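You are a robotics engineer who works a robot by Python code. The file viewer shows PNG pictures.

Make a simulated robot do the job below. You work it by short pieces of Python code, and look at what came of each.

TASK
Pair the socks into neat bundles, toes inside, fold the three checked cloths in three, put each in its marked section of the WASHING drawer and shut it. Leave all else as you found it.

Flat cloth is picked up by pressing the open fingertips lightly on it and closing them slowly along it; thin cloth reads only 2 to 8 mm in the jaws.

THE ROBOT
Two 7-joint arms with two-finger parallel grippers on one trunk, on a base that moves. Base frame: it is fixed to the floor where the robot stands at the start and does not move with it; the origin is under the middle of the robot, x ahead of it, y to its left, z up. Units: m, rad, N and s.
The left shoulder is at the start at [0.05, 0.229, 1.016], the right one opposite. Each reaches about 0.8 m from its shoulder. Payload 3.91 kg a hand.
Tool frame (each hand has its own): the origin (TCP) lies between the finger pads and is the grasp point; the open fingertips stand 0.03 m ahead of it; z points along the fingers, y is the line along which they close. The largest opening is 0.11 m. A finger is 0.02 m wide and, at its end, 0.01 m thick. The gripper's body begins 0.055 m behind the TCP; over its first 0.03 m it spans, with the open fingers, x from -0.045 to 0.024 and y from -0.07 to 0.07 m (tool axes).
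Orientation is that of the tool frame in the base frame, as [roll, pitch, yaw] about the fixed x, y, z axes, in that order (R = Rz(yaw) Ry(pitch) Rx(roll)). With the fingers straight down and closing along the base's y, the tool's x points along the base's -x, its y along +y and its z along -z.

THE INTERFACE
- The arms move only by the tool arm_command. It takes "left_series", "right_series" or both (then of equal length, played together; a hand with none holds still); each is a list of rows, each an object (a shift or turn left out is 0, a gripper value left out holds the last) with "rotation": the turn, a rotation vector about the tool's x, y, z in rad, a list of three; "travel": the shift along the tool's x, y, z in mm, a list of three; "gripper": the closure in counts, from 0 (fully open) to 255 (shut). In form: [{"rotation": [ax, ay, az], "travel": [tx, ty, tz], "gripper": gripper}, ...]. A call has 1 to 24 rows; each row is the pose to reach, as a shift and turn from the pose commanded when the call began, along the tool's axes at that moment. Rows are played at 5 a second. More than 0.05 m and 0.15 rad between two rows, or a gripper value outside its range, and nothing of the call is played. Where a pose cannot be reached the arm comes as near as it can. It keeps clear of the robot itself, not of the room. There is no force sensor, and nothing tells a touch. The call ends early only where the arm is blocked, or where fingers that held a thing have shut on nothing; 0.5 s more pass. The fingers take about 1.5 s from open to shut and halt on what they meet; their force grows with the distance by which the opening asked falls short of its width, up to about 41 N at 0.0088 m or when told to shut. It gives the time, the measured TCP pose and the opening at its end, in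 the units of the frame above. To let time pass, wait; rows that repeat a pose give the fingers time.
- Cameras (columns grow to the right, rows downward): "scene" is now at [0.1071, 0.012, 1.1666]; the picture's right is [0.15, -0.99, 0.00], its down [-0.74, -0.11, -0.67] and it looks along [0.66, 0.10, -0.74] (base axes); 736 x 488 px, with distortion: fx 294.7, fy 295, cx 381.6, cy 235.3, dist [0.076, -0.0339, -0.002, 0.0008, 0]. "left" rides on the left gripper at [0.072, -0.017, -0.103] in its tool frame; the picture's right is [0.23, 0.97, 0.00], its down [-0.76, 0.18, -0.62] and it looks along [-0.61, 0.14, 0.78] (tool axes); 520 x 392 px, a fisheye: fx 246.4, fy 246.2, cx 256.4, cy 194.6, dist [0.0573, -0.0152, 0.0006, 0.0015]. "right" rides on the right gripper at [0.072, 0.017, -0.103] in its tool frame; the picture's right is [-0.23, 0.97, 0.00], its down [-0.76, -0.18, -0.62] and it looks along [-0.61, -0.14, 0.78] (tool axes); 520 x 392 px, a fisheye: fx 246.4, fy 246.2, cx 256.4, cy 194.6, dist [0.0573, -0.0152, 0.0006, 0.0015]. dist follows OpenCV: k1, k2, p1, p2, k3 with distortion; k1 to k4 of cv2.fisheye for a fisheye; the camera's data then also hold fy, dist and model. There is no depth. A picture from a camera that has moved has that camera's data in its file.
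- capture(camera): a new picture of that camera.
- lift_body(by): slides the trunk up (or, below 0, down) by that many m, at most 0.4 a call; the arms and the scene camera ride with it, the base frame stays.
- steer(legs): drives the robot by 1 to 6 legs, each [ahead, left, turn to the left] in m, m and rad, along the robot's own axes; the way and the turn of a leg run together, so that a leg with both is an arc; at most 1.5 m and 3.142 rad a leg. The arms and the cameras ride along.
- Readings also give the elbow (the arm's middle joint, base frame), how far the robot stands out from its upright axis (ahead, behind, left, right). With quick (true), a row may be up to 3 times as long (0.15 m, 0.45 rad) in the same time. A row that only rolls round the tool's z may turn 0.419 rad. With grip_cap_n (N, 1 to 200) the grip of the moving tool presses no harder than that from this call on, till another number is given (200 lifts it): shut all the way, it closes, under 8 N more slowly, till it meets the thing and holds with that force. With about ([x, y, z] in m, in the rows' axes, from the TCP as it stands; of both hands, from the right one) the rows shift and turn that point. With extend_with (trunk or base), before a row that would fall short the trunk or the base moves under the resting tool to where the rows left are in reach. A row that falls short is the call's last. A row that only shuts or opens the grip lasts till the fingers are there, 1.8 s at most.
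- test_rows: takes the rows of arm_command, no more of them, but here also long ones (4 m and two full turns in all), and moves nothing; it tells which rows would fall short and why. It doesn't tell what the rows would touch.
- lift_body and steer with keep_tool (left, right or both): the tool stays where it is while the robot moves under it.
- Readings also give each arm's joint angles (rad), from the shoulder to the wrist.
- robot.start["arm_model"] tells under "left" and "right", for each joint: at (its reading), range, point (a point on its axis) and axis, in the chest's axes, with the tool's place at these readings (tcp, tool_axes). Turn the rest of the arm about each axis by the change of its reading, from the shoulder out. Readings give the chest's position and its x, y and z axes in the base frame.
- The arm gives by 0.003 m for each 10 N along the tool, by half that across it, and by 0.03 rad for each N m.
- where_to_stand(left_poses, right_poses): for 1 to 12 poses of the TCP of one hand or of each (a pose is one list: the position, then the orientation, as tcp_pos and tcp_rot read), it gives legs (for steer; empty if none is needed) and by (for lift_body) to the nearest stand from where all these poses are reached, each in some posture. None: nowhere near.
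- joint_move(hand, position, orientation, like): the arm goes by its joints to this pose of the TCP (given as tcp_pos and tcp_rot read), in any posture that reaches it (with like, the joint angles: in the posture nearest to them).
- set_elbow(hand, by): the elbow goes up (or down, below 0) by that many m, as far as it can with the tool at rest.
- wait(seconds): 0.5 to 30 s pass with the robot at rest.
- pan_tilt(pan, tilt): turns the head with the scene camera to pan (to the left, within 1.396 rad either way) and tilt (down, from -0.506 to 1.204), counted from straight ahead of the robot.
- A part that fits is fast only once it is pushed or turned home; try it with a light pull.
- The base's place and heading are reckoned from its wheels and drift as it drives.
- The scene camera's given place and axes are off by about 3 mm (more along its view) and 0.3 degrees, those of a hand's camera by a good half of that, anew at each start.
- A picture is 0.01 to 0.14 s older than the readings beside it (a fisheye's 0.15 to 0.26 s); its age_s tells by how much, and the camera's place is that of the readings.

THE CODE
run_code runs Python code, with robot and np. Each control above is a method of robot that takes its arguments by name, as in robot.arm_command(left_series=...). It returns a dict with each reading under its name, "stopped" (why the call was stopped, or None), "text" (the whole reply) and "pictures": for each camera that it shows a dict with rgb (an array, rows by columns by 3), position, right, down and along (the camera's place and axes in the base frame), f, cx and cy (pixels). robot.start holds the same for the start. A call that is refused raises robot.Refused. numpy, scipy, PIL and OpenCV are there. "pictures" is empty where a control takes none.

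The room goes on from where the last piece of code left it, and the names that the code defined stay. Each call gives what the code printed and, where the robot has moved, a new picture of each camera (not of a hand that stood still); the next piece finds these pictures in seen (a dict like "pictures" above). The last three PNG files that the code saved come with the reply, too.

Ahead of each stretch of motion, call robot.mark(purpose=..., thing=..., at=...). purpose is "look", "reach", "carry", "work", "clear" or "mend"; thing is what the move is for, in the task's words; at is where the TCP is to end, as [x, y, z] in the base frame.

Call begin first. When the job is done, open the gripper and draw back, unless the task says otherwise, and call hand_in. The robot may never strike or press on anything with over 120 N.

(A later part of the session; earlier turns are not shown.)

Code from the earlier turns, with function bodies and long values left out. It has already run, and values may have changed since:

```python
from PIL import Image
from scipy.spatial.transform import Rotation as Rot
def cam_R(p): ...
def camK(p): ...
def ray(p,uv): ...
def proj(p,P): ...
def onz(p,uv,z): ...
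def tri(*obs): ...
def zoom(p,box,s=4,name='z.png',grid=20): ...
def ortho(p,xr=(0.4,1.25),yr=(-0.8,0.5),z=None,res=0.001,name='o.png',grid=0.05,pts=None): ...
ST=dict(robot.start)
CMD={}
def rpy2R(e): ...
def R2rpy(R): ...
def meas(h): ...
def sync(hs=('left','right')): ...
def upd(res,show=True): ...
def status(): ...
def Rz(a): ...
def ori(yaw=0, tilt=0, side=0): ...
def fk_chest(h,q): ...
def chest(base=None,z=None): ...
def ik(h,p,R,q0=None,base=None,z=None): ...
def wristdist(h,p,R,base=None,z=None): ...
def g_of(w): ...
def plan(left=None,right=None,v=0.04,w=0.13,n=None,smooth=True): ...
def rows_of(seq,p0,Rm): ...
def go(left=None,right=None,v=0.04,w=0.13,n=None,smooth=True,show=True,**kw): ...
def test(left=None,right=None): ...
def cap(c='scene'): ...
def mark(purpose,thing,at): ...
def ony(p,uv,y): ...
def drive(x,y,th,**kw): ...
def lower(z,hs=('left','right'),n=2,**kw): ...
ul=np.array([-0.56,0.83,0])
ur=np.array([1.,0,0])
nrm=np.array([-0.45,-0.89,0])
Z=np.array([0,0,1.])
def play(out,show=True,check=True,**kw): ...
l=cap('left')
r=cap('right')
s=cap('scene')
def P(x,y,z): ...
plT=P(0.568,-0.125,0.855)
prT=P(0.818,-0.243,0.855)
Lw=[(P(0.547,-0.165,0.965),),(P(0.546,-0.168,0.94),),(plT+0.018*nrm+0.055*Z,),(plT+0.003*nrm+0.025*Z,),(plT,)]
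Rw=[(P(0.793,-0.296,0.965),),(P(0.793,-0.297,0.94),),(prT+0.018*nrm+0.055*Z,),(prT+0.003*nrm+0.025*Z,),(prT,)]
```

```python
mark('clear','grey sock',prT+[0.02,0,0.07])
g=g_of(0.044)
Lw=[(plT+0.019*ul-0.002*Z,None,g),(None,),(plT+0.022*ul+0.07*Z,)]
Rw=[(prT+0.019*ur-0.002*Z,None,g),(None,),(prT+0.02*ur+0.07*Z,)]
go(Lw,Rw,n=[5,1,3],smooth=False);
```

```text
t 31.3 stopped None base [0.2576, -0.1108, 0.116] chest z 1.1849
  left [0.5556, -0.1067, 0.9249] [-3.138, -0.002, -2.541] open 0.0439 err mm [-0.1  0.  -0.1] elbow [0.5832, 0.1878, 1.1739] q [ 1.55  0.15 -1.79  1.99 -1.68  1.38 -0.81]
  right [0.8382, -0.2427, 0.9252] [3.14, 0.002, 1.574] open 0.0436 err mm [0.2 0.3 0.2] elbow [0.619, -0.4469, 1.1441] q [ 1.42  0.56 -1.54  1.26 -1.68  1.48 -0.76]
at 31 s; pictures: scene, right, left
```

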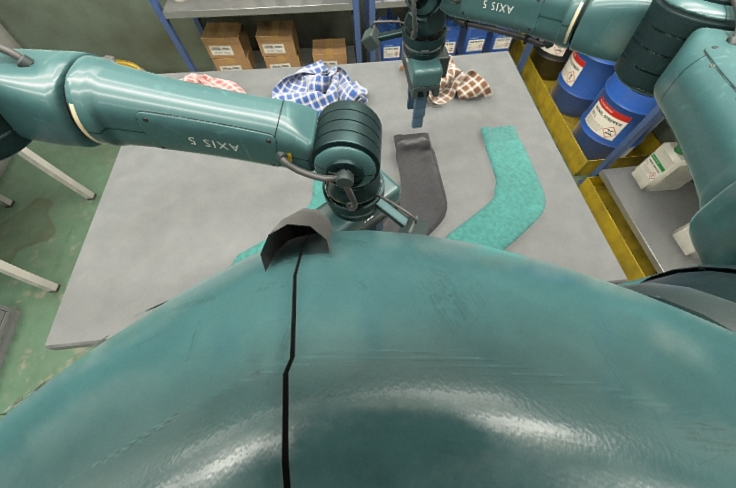

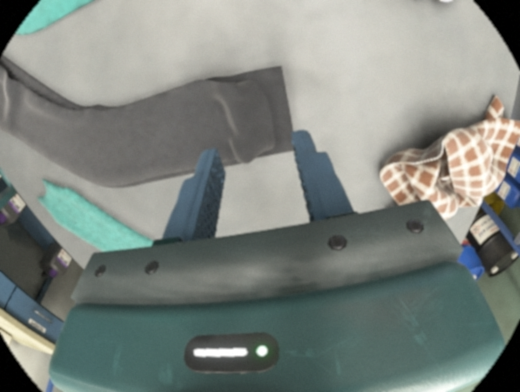

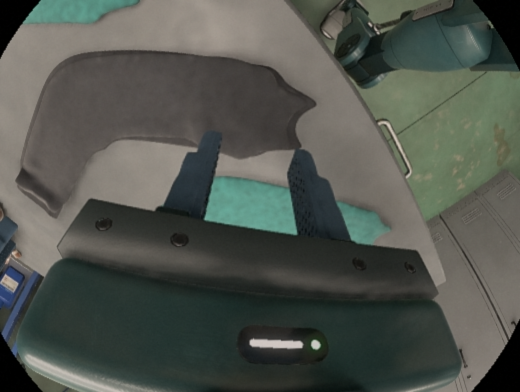

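```python
S5=dict(seen)
a=ortho(S5['left'],xr=(0.47,0.92),yr=(-0.36,0.2),z=0.826,res=0.0007,name=None); b=ortho(S5['right'],xr=(0.47,0.92),yr=(-0.52,-0.05),z=0.826,res=0.0007,name=None)
Image.fromarray(np.hstack([a,b])).save('a.png')
ortho(s,xr=(0.5,0.95),yr=(-0.6,0.2),z=0.824,res=0.0007,name='b.png');
```

```text
at 31 s; pictures: a.png, b.png
```

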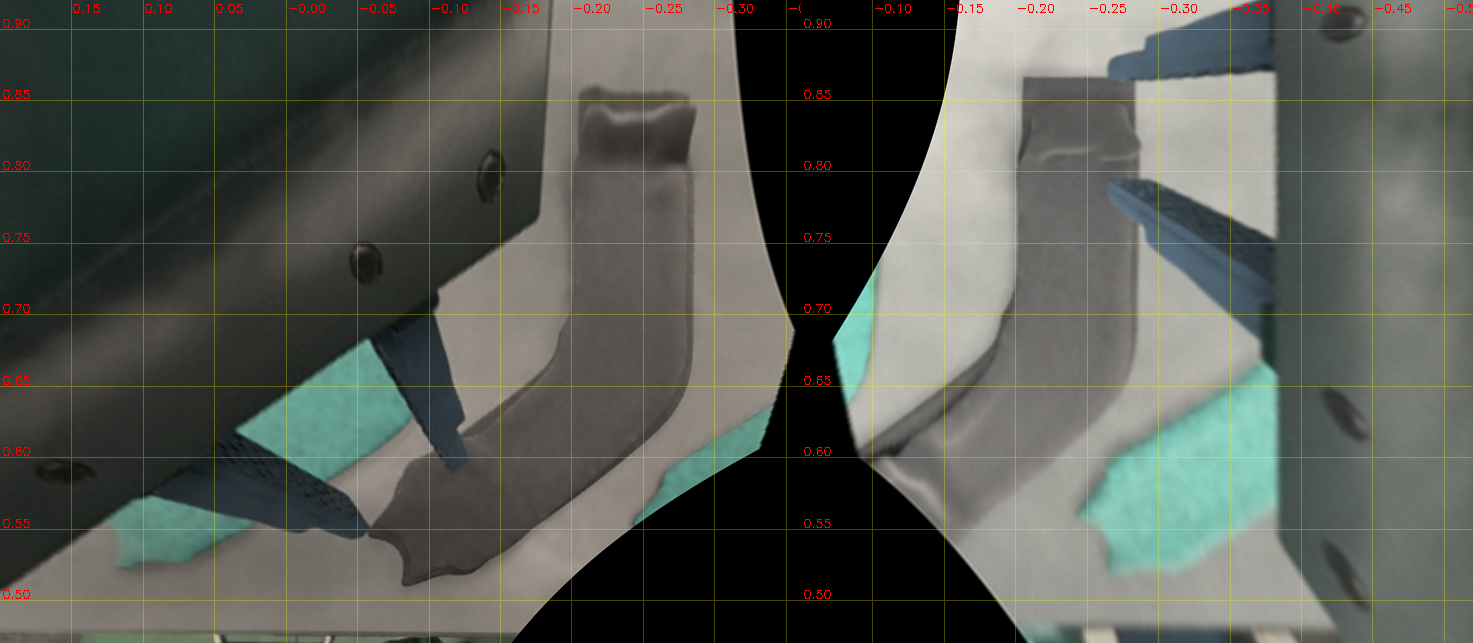

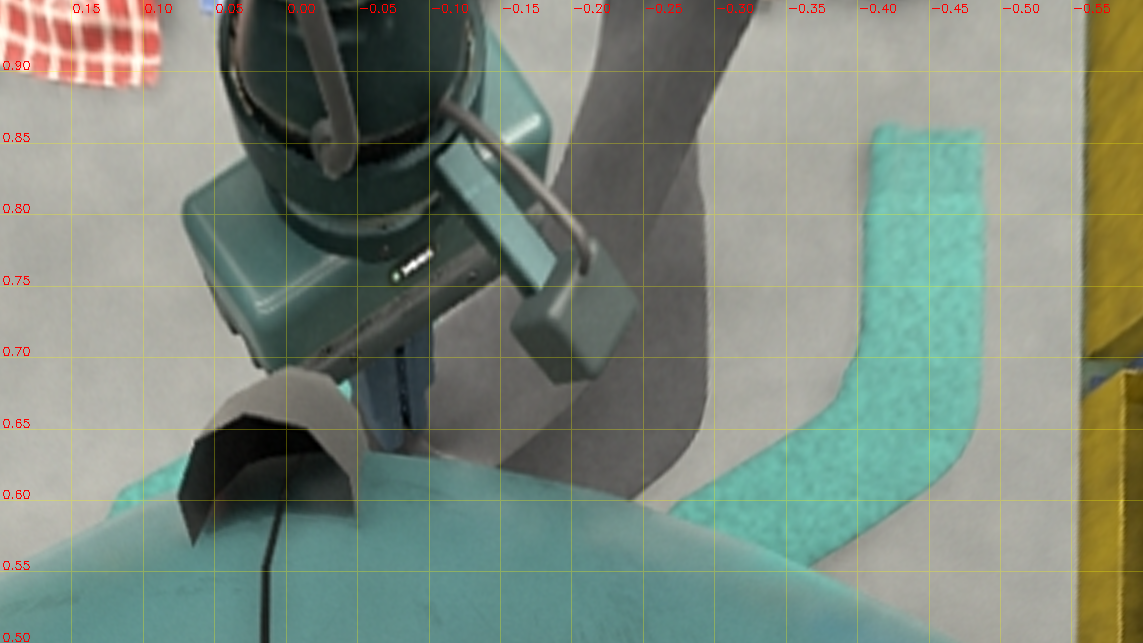

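```python
pl0=P(0.568,0.091,0.85); pr0=P(0.831,-0.065,0.85); ul=P(-0.5,0.866,0); ur=P(0.998,-0.055,0); g=g_of(0.04)
Lw=[(pl0+[0,-0.03,0.06],ori(30),g),(pl0+0.016*Z,),(pl0-0.001*Z,)]
Rw=[(pr0+[0,-0.03,0.06],ori(-93),g),(pr0+0.016*Z,),(pr0-0.001*Z,)]
mark('reach','teal sock',pr0)
go(Lw,Rw,v=[0.04,0.025,0.009]);
```

```text
t 33.8 stopped None base [0.2576, -0.1108, 0.116] chest z 1.1848
  left [0.5686, 0.0907, 0.8504] [-3.14, 0.004, -2.62] open 0.038 err mm [ 0.6 -0.3  1.4] elbow [0.485, 0.3549, 1.1559] q [ 1.48  0.78 -2.01  2.15 -1.92  1.2  -1.29]
  right [0.8309, -0.0646, 0.8503] [3.141, 0.002, 1.522] open 0.0406 err mm [-0.1  0.4  1.3] elbow [0.6288, -0.2759, 1.104] q [ 1.31  0.   -1.59  0.74 -1.74  1.37 -0.65]
at 34 s; pictures: scene, right, left
```

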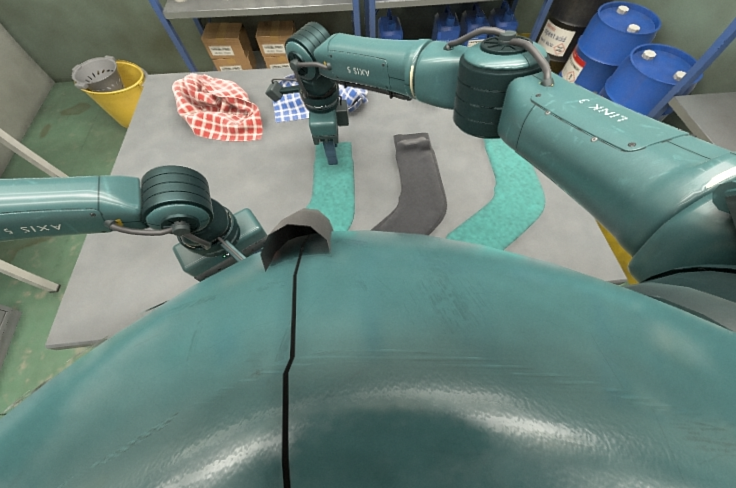

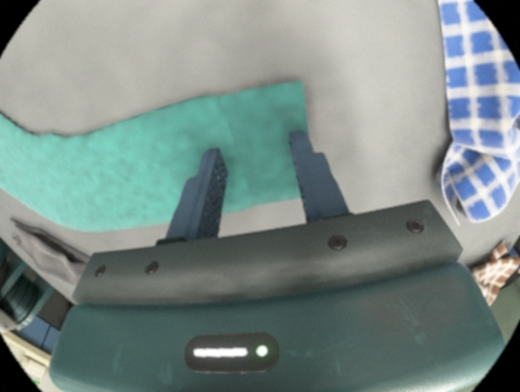

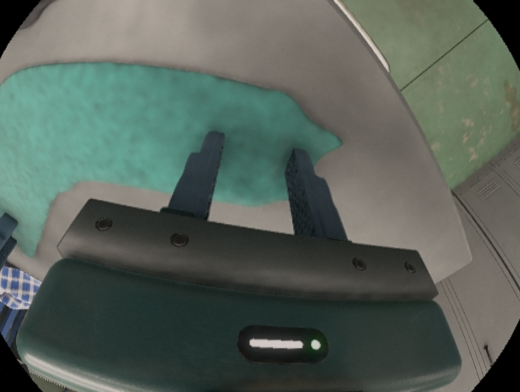

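```python
mark('work','teal sock',pr0-0.017*ur)
go([(pl0-0.017*ul-0.001*Z,None,255)],[(pr0-0.017*ur-0.001*Z,None,255)],n=[6])
if min(ST['left_opening'],ST['right_opening'])>0.0012:
    mark('carry','teal sock',(0.81,-0.444,0.855))
    go([(pl0-0.017*ul+0.10*Z+[0,-0.02,0],),(pl0-0.017*ul+0.15*Z+[0,-0.12,0],)],[(pr0-0.017*ur+0.10*Z+[0,-0.02,0],),(pr0-0.017*ur+0.15*Z+[0,-0.12,0],)],v=0.03)
    drive(0.25,-0.26,0.0)
```

```text
t 35.3 stopped None base [0.2576, -0.1108, 0.116] chest z 1.1847
  left [0.5771, 0.0762, 0.8506] [-3.141, 0.0, -2.62] open 0.003 err mm [ 0.6 -0.1  1.6] elbow [0.498, 0.3429, 1.154] q [ 1.48  0.72 -1.99  2.12 -1.9   1.2  -1.27]
  right [0.8139, -0.0639, 0.8502] [3.138, 0.0, 1.517] open 0.0033 err mm [-0.1  0.2  1.2] elbow [0.6311, -0.294, 1.103] q [ 1.31  0.06 -1.6   0.89 -1.75  1.37 -0.55]
t 37.4 stopped None base [0.2576, -0.1108, 0.116] chest z 1.1841
  left [0.5768, -0.0447, 1.0] [3.14, 0.0, -2.621] open 0.003 err mm [ 0.3 -1.   0. ] elbow [0.558, 0.252, 1.2331] q [ 1.74  0.37 -1.72  2.09 -1.47  1.42 -1.04]
  right [0.8137, -0.1833, 1.0004] [-3.14, -0.002, 1.518] open 0.0033 err mm [-0.3  0.8  0.4] elbow [0.631, -0.4211, 1.175] q [ 1.53  0.48 -1.49  1.34 -1.62  1.62 -0.54]
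t 39.5 stopped None base [0.247, -0.2546, 0.009] chest z 1.1844
  left [0.5748, -0.2283, 0.9999] [3.141, 0.0, -2.733] open 0.003 err mm [0. 0. 0.] elbow [0.5899, 0.0679, 1.2322] q [ 1.74  0.38 -1.72  2.09 -1.47  1.42 -1.04]
  right [0.7945, -0.3944, 1.0] [-3.14, 0.002, 1.405] open 0.0033 err mm [0. 0. 0.] elbow [0.585, -0.6101, 1.175] q [ 1.53  0.48 -1.49  1.34 -1.62  1.63 -0.54]
at 39 s; pictures: scene, right, left
```

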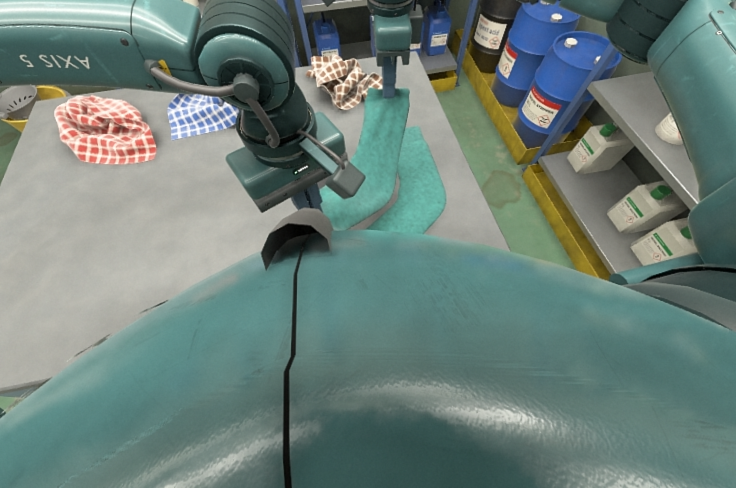

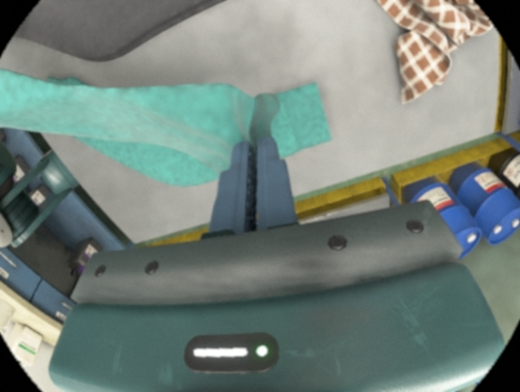

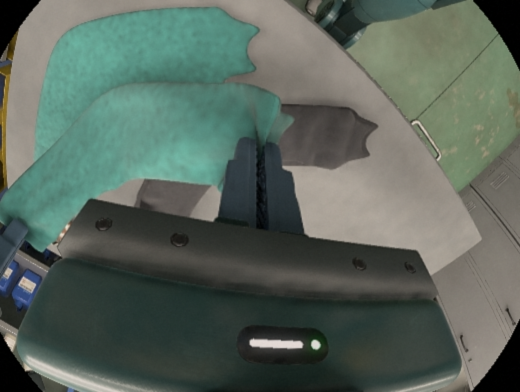

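```python
S6=dict(seen)
print('cuff',onz(S6['right'],[(316,83),(331,139)],0.824).round(3),'toe',onz(S6['left'],[(259,29),(257,69)],0.826).round(3),'heel',onz(S6['left'],[(65,30)],0.824).round(3))
a=ortho(S6['left'],xr=(0.47,0.92),yr=(-0.55,0.0),z=0.826,res=0.0007,name=None); b=ortho(S6['scene'],xr=(0.47,0.92),yr=(-0.58,-0.15),z=0.824,res=0.0007,name=None)
Image.fromarray(np.hstack([a,b])).save('a.png')
```

```text
cuff [[ 0.861 -0.408  0.824]
 [ 0.859 -0.484  0.824]] toe [[ 0.516 -0.268  0.826]
 [ 0.552 -0.244  0.826]] heel [[ 0.627 -0.472  0.824]]
at 39 s; pictures: a.png
```

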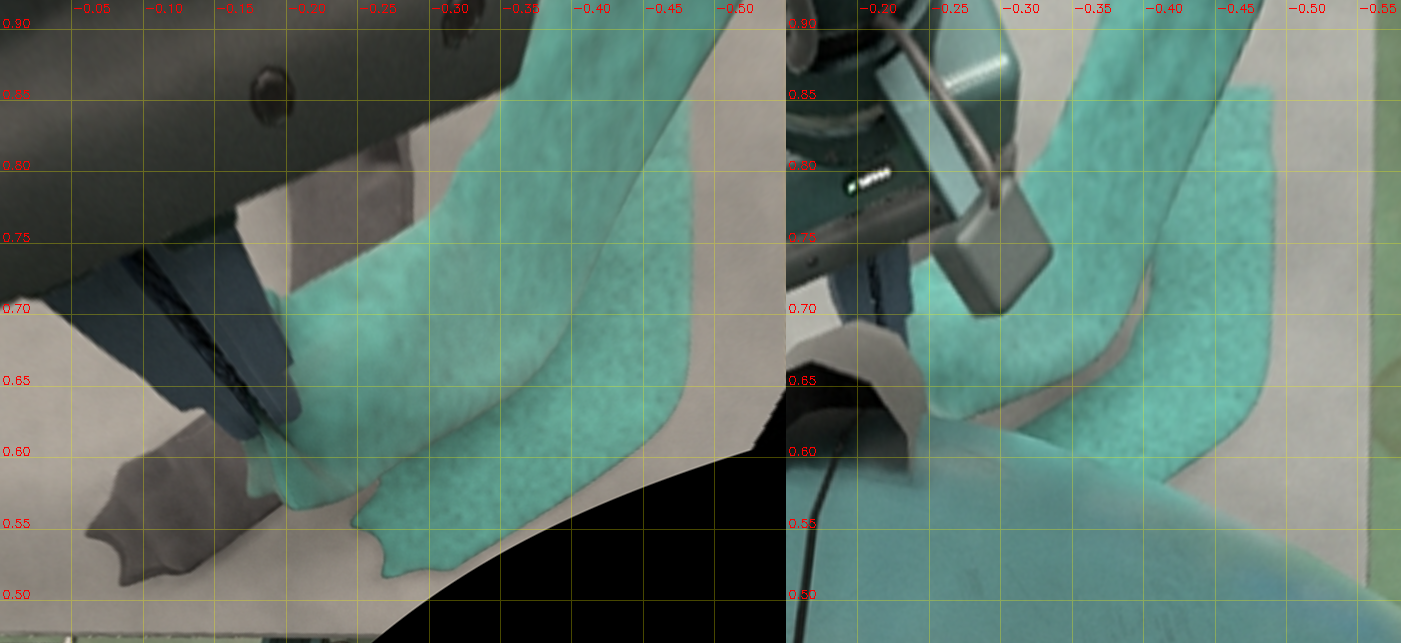

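```python
plT=P(0.567,-0.312,0.855); prT=P(0.814,-0.445,0.855); ur=P(1,-0.02,0); nrm=P(-0.47,-0.88,0)
Lw=[(plT+[-0.02,-0.04,0.115],ori(30)),(plT+[-0.022,-0.043,0.085],),(plT+0.018*nrm+0.055*Z,),(plT+0.003*nrm+0.025*Z,),(plT,)]
Rw=[(prT+[-0.024,-0.048,0.115],ori(-91)),(prT+[-0.025,-0.05,0.085],),(prT+0.018*nrm+0.055*Z,),(prT+0.003*nrm+0.025*Z,),(prT,)]
mark('carry','teal sock',prT)
go(Lw,Rw,v=[0.028,0.015,0.018,0.018,0.015]);
```

```text
t 43.0 stopped None base [0.2469, -0.255, 0.009] chest z 1.1843
  left [0.5661, -0.3127, 0.8548] [-3.142, -0.002, -2.616] open 0.003 err mm [-0.9 -0.7 -0.2] elbow [0.607, -0.0352, 1.152] q [ 1.49  0.04 -1.95  1.78 -1.74  1.22 -0.83]
  right [0.8136, -0.4452, 0.8551] [3.14, -0.003, 1.55] open 0.0033 err mm [-0.4 -0.2  0.1] elbow [0.573, -0.6152, 1.109] q [ 1.3   0.5  -1.56  1.15 -1.74  1.36 -0.87]
at 43 s; pictures: scene, right, left
```

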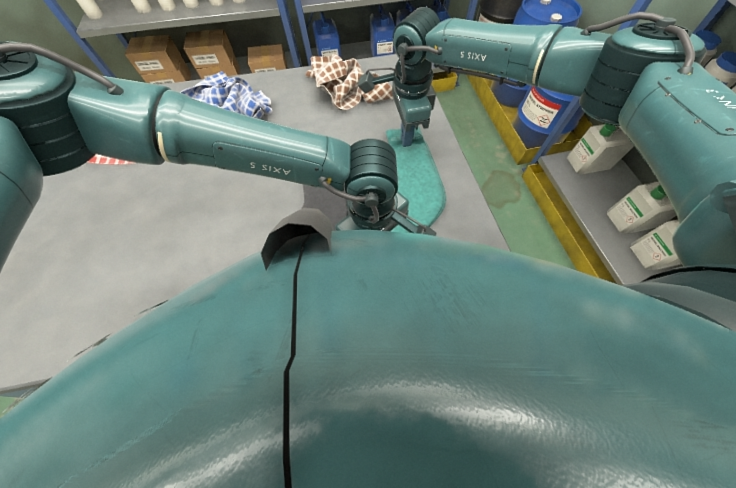

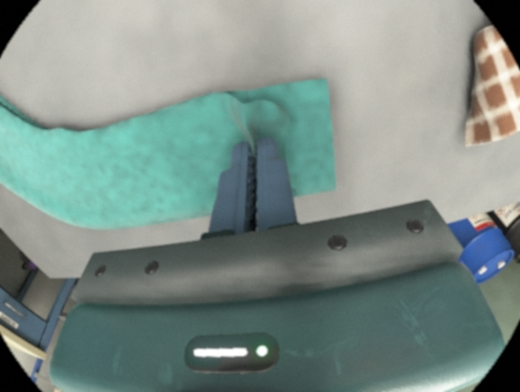

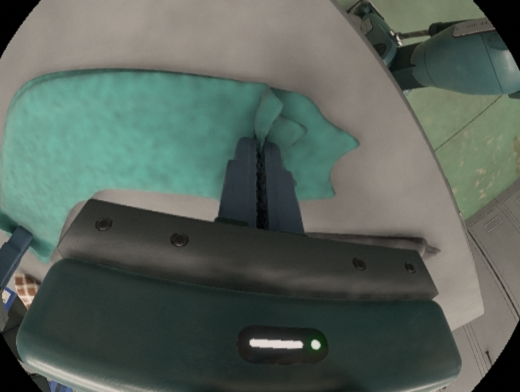

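```python
mark('clear','teal sock',prT+[0.0,0,0.1])
g=g_of(0.044)
Lw=[(plT+0.019*ul-0.002*Z,None,g),(None,),(plT+0.032*ul+0.02*Z,)]
Rw=[(prT+0.019*ur-0.002*Z,None,g),(None,),(prT+0.015*ur+0.10*Z,)]
go(Lw,Rw,n=[5,1,3],smooth=False);
l=cap('left'); r=cap('right')
a=ortho(l,xr=(0.47,0.92),yr=(-0.55,-0.15),z=0.826,res=0.0006,name=None); b=ortho(r,xr=(0.47,0.92),yr=(-0.55,-0.15),z=0.826,res=0.0006,name=None)
Image.fromarray(np.hstack([a,b])).save('a.png')
```

```text
t 45.8 stopped None base [0.2469, -0.255, 0.009] chest z 1.1842
  left [0.5509, -0.2847, 0.8745] [3.141, 0.0, -2.618] open 0.0436 err mm [-0.1 -0.4 -0.5] elbow [0.608, -0.0099, 1.171] q [ 1.55  0.12 -1.96  1.94 -1.73  1.22 -0.77]
  right [0.8287, -0.4447, 0.9541] [-3.142, -0.004, 1.552] open 0.0439 err mm [-0.3  0.6 -0.9] elbow [0.5809, -0.6159, 1.1529] q [ 1.46  0.5  -1.5   1.17 -1.67  1.54 -0.88]
at 46 s; pictures: scene, right, left, a.png
```

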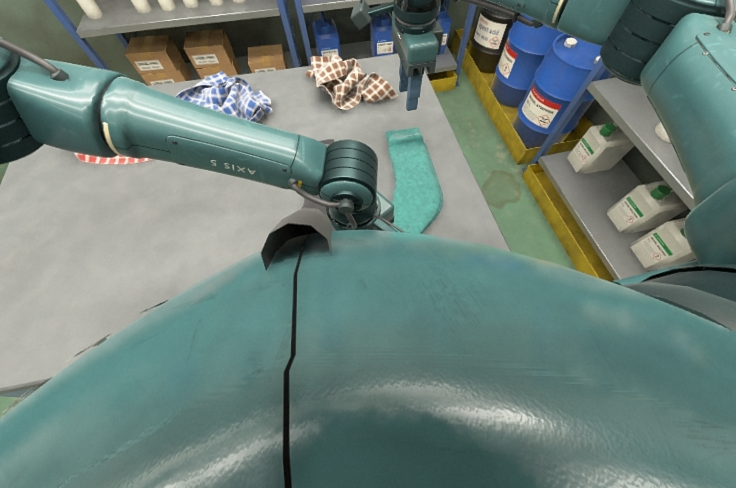

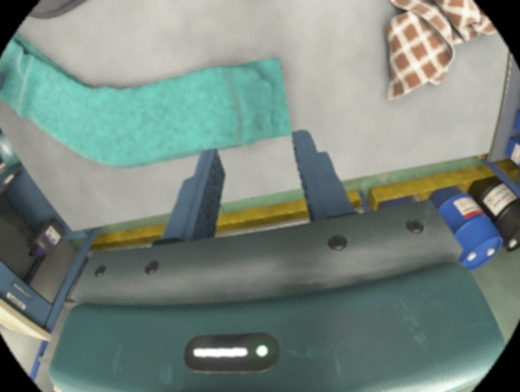

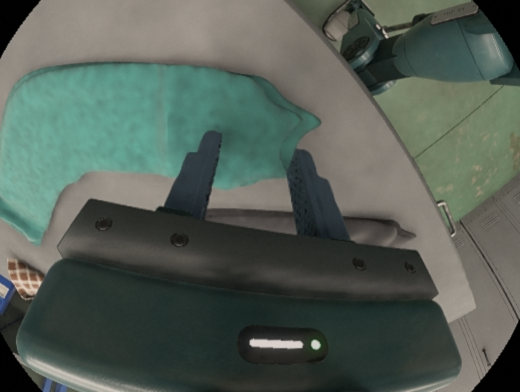

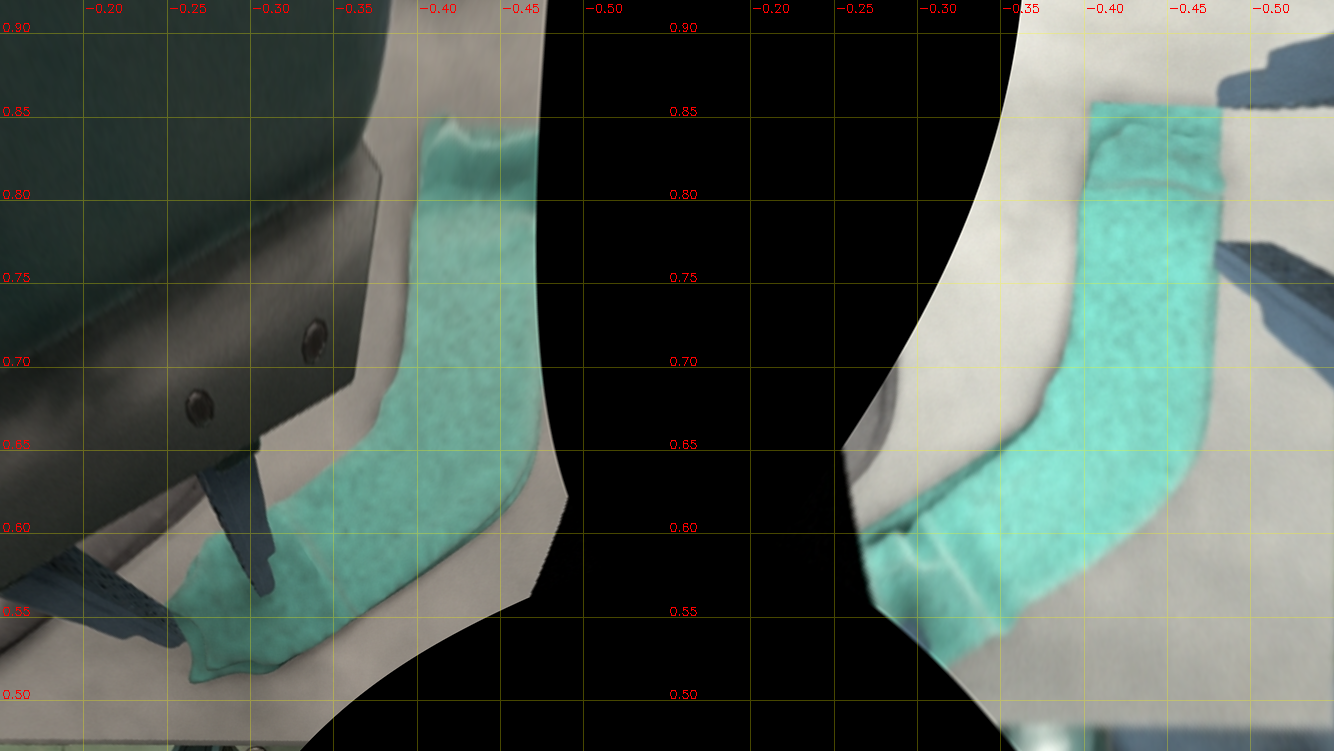

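```python
pt=P(0.550,-0.283,0.8495)
mark('reach','teal socks, toes',pt)
go([(pt,)],v=0.012)
mark('work','teal socks, toes',pt-0.018*ul)
go([(pt-0.018*ul,None,255)],n=[6]);
zoom(cap('left'),(130,40,400,240),4,'a.png');
```

```text
t 46.8 stopped None base [0.2469, -0.255, 0.009] chest z 1.1844
  left [0.5497, -0.284, 0.8517] [-3.135, 0.0, -2.62] open 0.0436 err mm [-0.3 -1.   2.2] elbow [0.607, -0.0119, 1.157] q [ 1.51  0.11 -2.    1.91 -1.79  1.18 -0.77]
  right [0.8284, -0.4448, 0.9546] [3.14, -0.003, 1.55] open 0.0439 err mm [-0.6  0.5 -0.4] elbow [0.581, -0.616, 1.1541] q [ 1.46  0.5  -1.5   1.17 -1.67  1.54 -0.88]
t 48.2 stopped None base [0.2469, -0.2549, 0.009] chest z 1.1842
  left [0.5591, -0.299, 0.8517] [-3.14, 0.0, -2.621] open 0.0036 err mm [ 0.1 -0.4  2.2] elbow [0.6082, -0.025, 1.1548] q [ 1.5   0.07 -1.98  1.84 -1.76  1.19 -0.8 ]
  right [0.8288, -0.445, 0.9546] [3.14, -0.003, 1.55] open 0.0439 err mm [-0.2  0.3 -0.4] elbow [0.581, -0.616, 1.1541] q [ 1.46  0.5  -1.5   1.16 -1.67  1.54 -0.88]
at 48 s; pictures: scene, left, a.png
```

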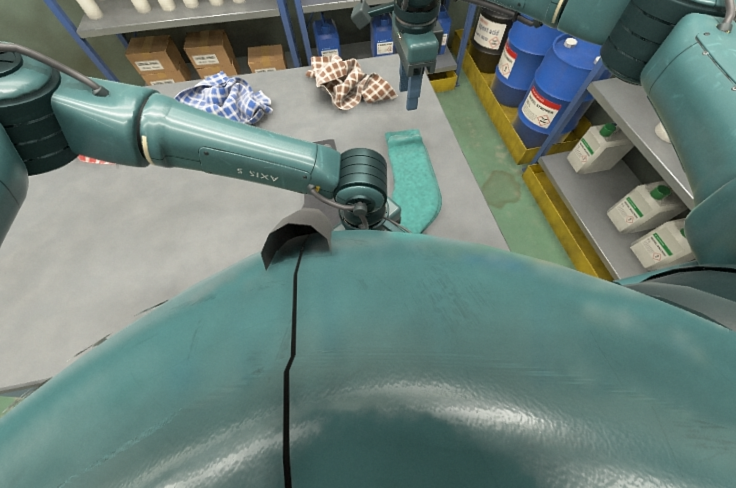

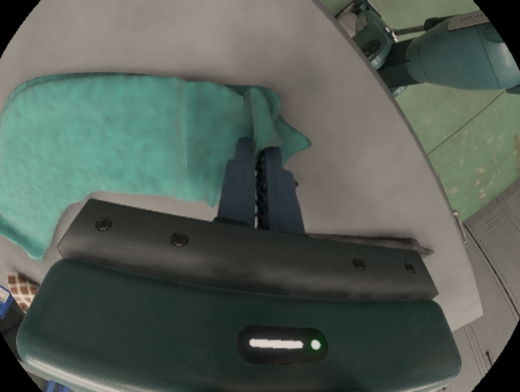

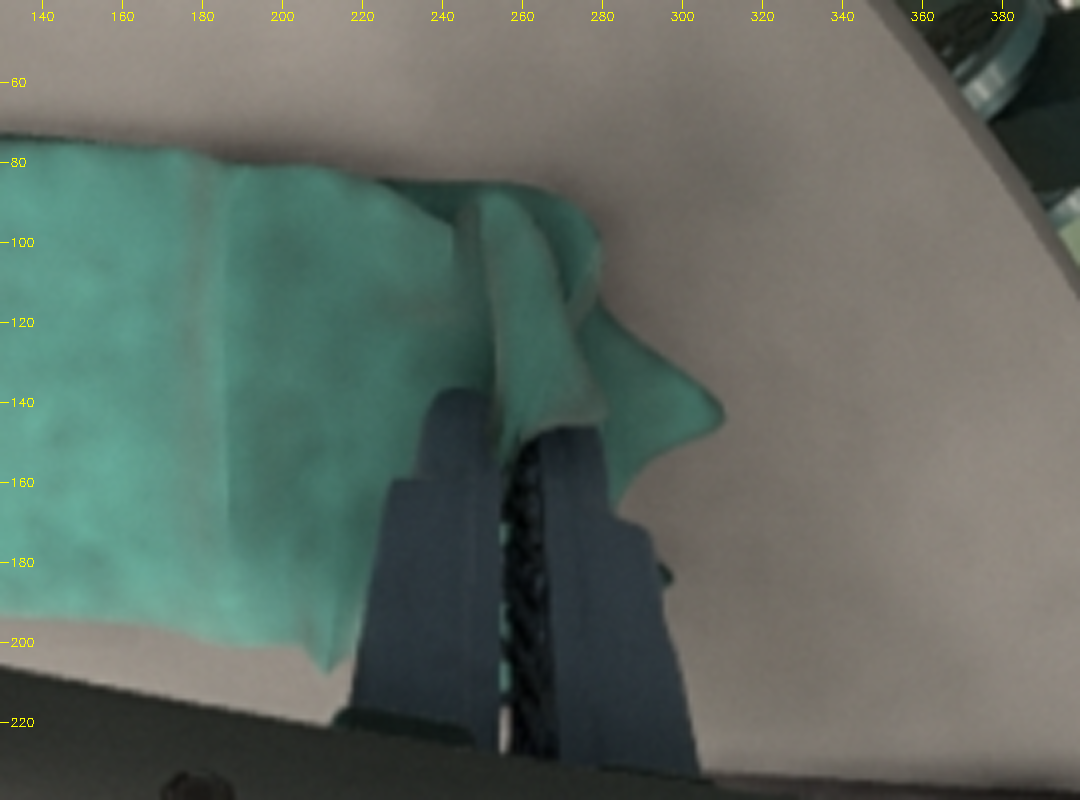

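```python
p0=CMD['left'][0].copy(); p0[2]=0.851; d=-ul
Lw=[(p0+0.012*d+0.03*Z,),(p0+0.06*d+0.055*Z,),(p0+0.10*d+0.042*Z,),(p0+0.118*d+0.02*Z,)]
mark('work','teal socks, toes',Lw[-1][0])
go(Lw,v=0.017);
zoom(cap('right'),(0,0,320,220),3,'a.png');
```

```text
t 51.0 stopped None base [0.2469, -0.255, 0.009] chest z 1.1842
  left [0.6177, -0.4015, 0.8706] [-3.141, 0.0, -2.623] open 0.0036 err mm [-0.3 -0.7 -0.4] elbow [0.595, -0.1149, 1.1479] q [ 1.47 -0.22 -1.87  1.32 -1.6   1.28 -1.06]
  right [0.8291, -0.445, 0.9543] [3.142, -0.003, 1.55] open 0.0439 err mm [ 0.1  0.3 -0.7] elbow [0.581, -0.616, 1.1541] q [ 1.46  0.5  -1.5   1.16 -1.67  1.54 -0.88]
at 51 s; pictures: scene, left, a.png
```

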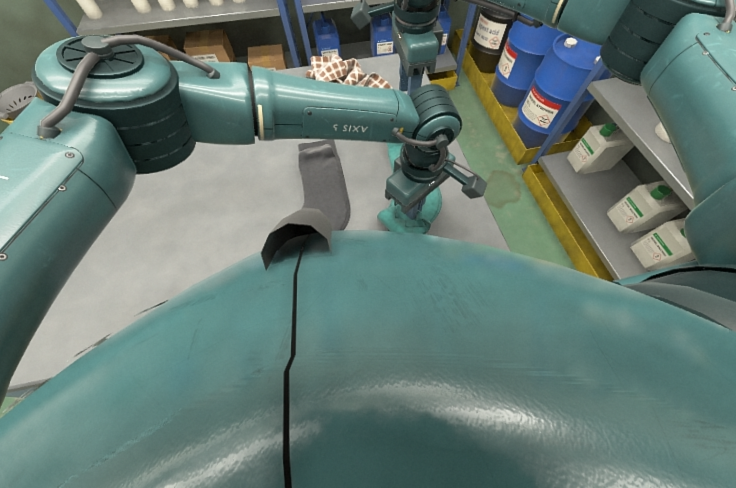

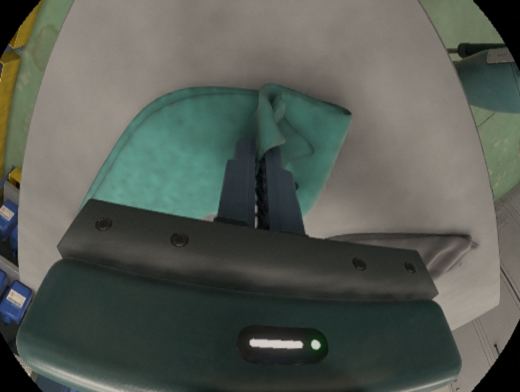

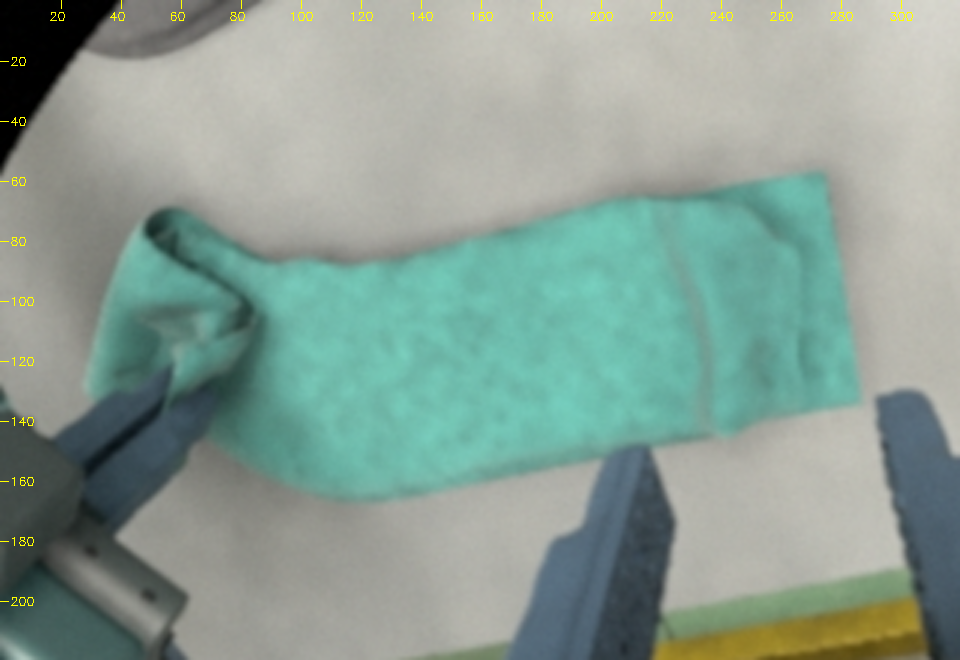

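```python
Lw=[(p0+0.122*d+0.013*Z,),(p0+0.14*d+0.013*Z,None,g_of(0.04)),(p0+0.155*d+0.02*Z,),(p0+0.14*d+0.06*Z,),(p0+0.06*d+0.075*Z,)]
mark('clear','teal socks, toes',Lw[-1][0])
go(Lw,n=[1,4,2,2,3],v=0.03);
l=cap('left'); r=cap('right')
a=ortho(l,xr=(0.5,0.9),yr=(-0.55,-0.2),z=0.83,res=0.0006,name=None); b=ortho(r,xr=(0.5,0.9),yr=(-0.55,-0.2),z=0.83,res=0.0006,name=None)
Image.fromarray(np.hstack([a,b])).save('a.png'); zoom(r,(0,0,320,220),3,'b.png');
```

```text
t 53.9 stopped None base [0.2469, -0.255, 0.009] chest z 1.1842
  left [0.5886, -0.351, 0.9261] [3.141, 0.0, -2.621] open 0.0406 err mm [-0.4 -0.5  0.1] elbow [0.608, -0.059, 1.187] q [ 1.6  -0.04 -1.81  1.67 -1.57  1.33 -0.92]
  right [0.8291, -0.4453, 0.9542] [3.142, -0.003, 1.55] open 0.0439 err mm [ 0.1  0.  -0.8] elbow [0.581, -0.616, 1.1541] q [ 1.46  0.5  -1.5   1.16 -1.67  1.54 -0.88]
at 54 s; pictures: scene, left, a.png, b.png
```

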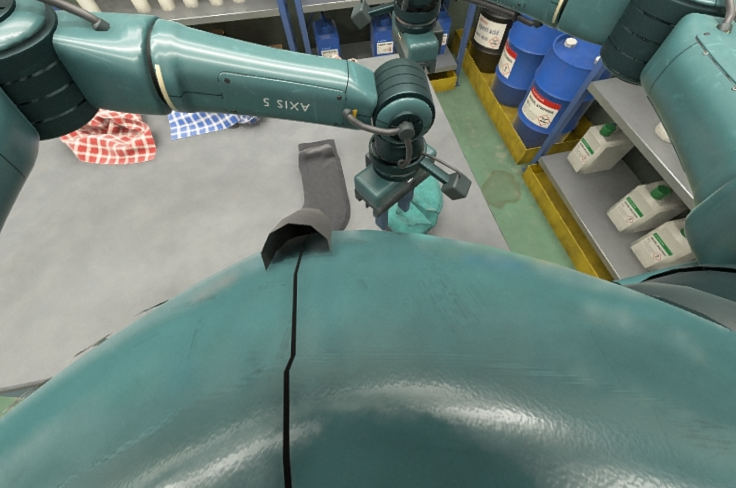

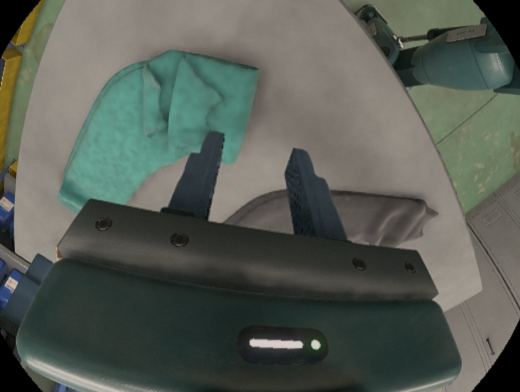

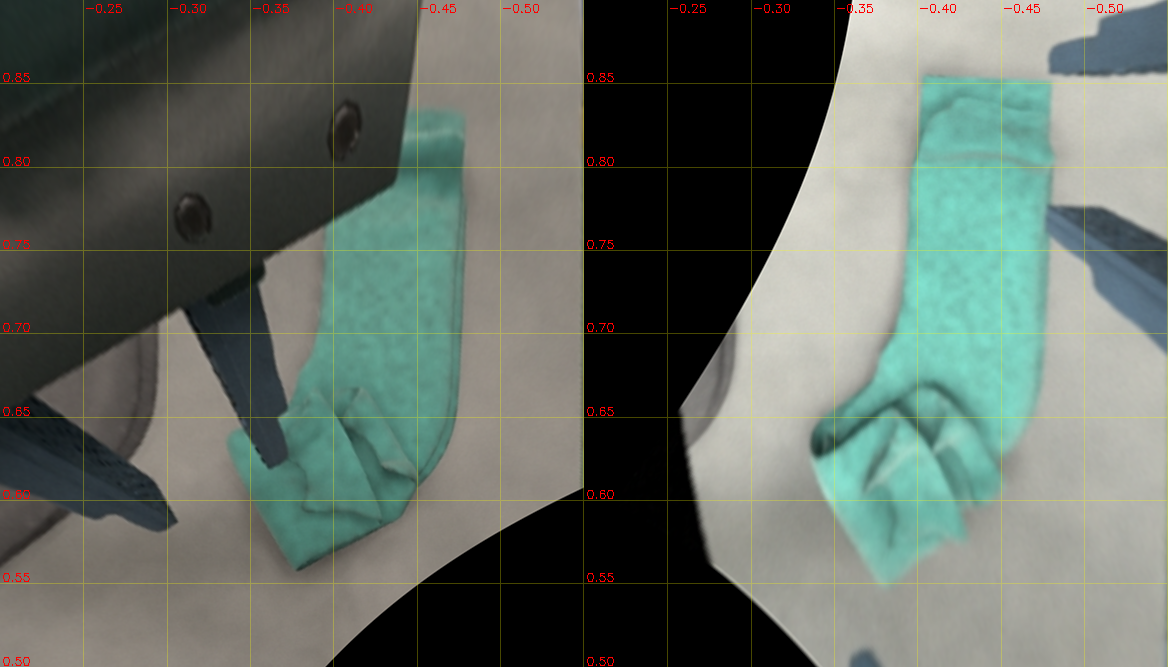

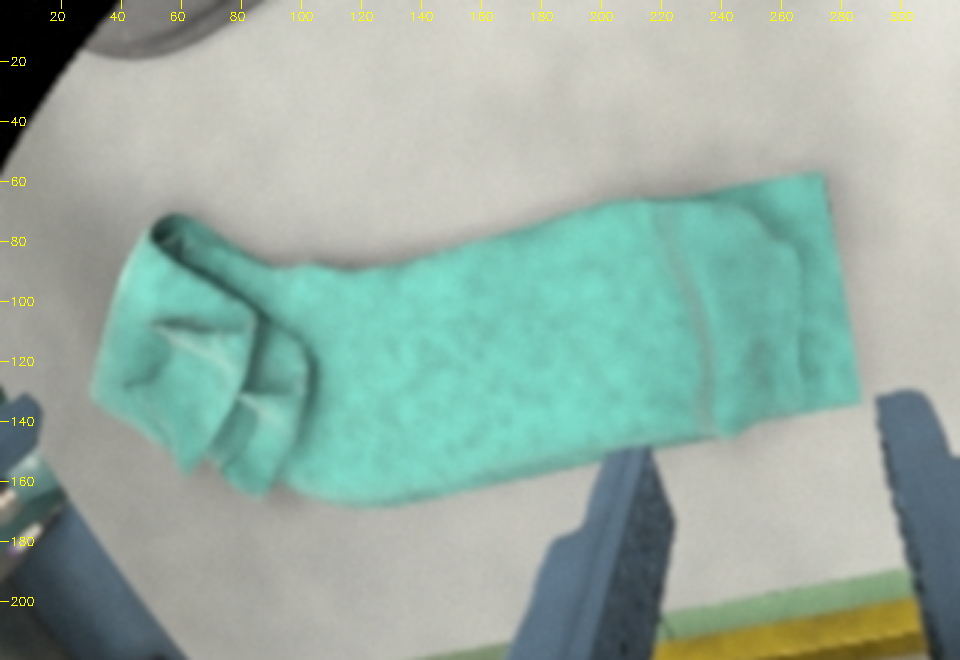

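```python
def lean(R,dirn,deg):
    dd=np.array([dirn[0],dirn[1],0.]); dd/=np.linalg.norm(dd); ax=np.cross([0,0,-1.],dd)
    return Rot.from_rotvec(ax*np.radians(deg)).as_matrix()@R
def T(tip,R,g=None): return (np.array(tip,float)-0.03*R[:,2],R,g)
def tip(h): return CMD[h][0]+0.03*CMD[h][1][:,2]
ug=P(-0.56,0.83,0); dt=P(0.47,-0.88,0)
pg=P(0.547,-0.094,0.82); pe=P(0.598,-0.355,0.82)+0.012*dt
Lw=[T(P(0.56,-0.2,0.90),ori(32),g_of(0.04)),T(pg+0.06*Z,ori(34)),T(pg+0.035*Z,ori(34))]
Rw=[T(P(0.74,-0.44,0.92),ori(-115),g_of(0.034)),T(pe+0.07*Z+[0.02,-0.01,0],ori(-148)),T(pe+0.035*Z,ori(-152))]
mark('reach','teal and grey socks',Rw[-1][0])
go(Lw,Rw,v=[0.04,0.035,0.02]);
l=cap('left'); r=cap('right')
a=ortho(l,xr=(0.48,0.75),yr=(-0.3,0.0),z=0.826,res=0.0005,name=None,pts=[pg]); b=ortho(r,xr=(0.48,0.75),yr=(-0.52,-0.22),z=0.83,res=0.0005,name=None,pts=[pe])
Image.fromarray(np.hstack([a,b])).save('a.png')
```

```text
t 57.3 stopped None base [0.2469, -0.255, 0.009] chest z 1.1853
  left [0.5467, -0.0945, 0.8852] [-3.14, -0.002, -2.553] open 0.0406 err mm [-0.3 -0.5  0.2] elbow [0.524, 0.185, 1.1852] q [ 1.61  0.81 -2.06  2.33 -1.88  1.22 -1.  ]
  right [0.6041, -0.3656, 0.8854] [3.14, -0.002, 0.49] open 0.034 err mm [ 0.5 -0.   0.4] elbow [0.5448, -0.6589, 1.1032] q [ 1.25  0.66 -1.6   2.08 -1.91  1.5   0.95]
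at 57 s; pictures: scene, right, left, a.png
```

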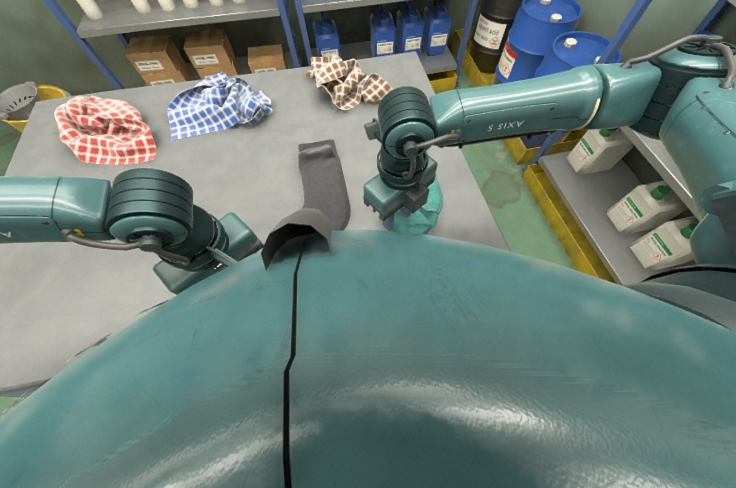

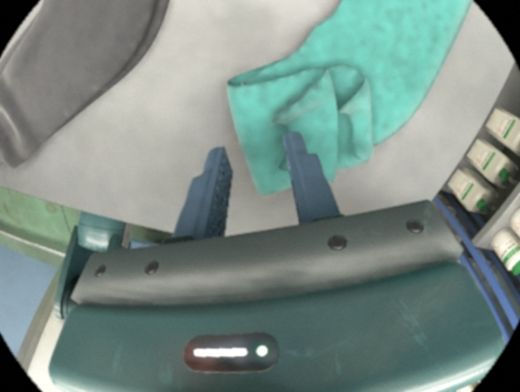

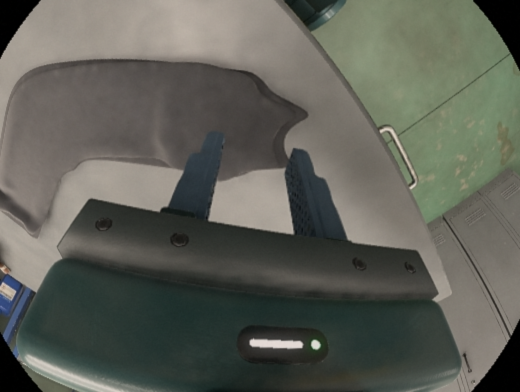

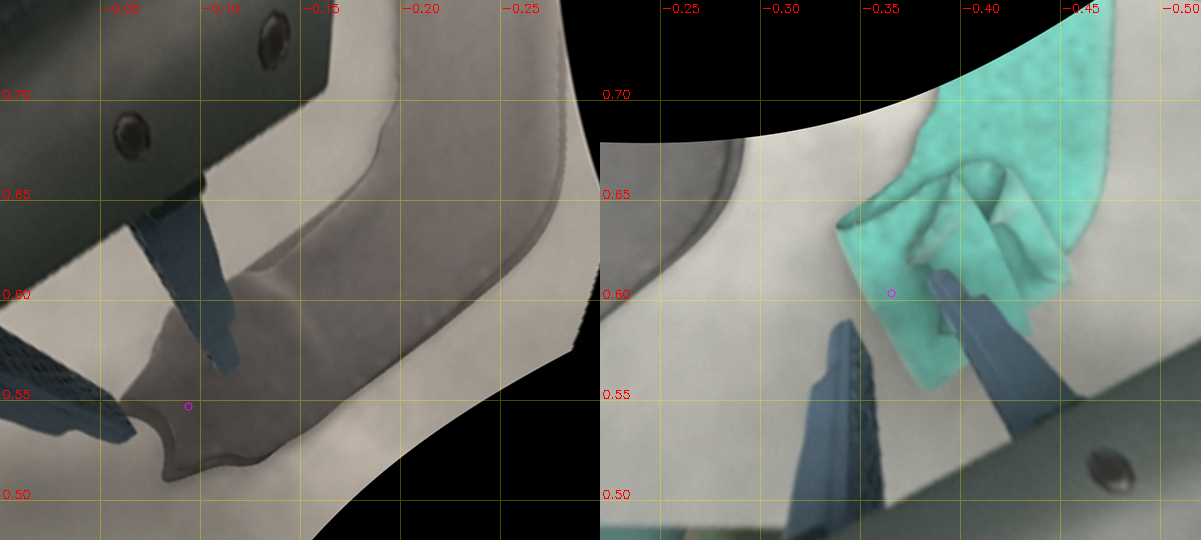

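```python
pg=P(0.547,-0.096,0.8195); pe=P(0.603,-0.370,0.8205)
go([T(pg,ori(34))],[T(pe,ori(-151))],v=0.013)
mark('work','teal and grey socks',pe+0.03*Z)
go([T(pg-0.017*ug,ori(34),255)],[T(pe+0.010*dt,ori(-151),255)],n=[6]);
a=zoom(cap('left'),(130,40,400,240),3,None); b=zoom(cap('right'),(130,40,400,240),3,None); Image.fromarray(np.hstack([a,b])).save('a.png')
```

```text
t 58.3 stopped None base [0.2469, -0.2549, 0.009] chest z 1.1839
  left [0.5466, -0.0968, 0.8519] [-3.133, 0.0, -2.553] open 0.0406 err mm [-0.4 -0.8  2.4] elbow [0.5308, 0.1771, 1.169] q [ 1.55  0.77 -2.12  2.27 -1.97  1.15 -0.97]
  right [0.603, -0.3694, 0.8557] [3.135, -0.007, 0.504] open 0.0337 err mm [0.  0.6 5.2] elbow [0.5399, -0.6601, 1.0889] q [ 1.2   0.66 -1.63  2.05 -1.98  1.45  0.92]
t 60.0 stopped None base [0.2469, -0.2549, 0.009] chest z 1.1835
  left [0.5557, -0.1104, 0.8521] [-3.136, 0.003, -2.548] open 0.0036 err mm [-0.8 -0.3  2.6] elbow [0.5432, 0.1629, 1.1669] q [ 1.54  0.72 -2.09  2.23 -1.94  1.16 -0.96]
  right [0.6077, -0.3765, 0.856] [3.14, -0.009, 0.508] open 0.0076 err mm [0.  2.3 5.5] elbow [0.5359, -0.6659, 1.091] q [ 1.2   0.68 -1.63  2.04 -1.97  1.44  0.88]
at 60 s; pictures: scene, right, left, a.png
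```

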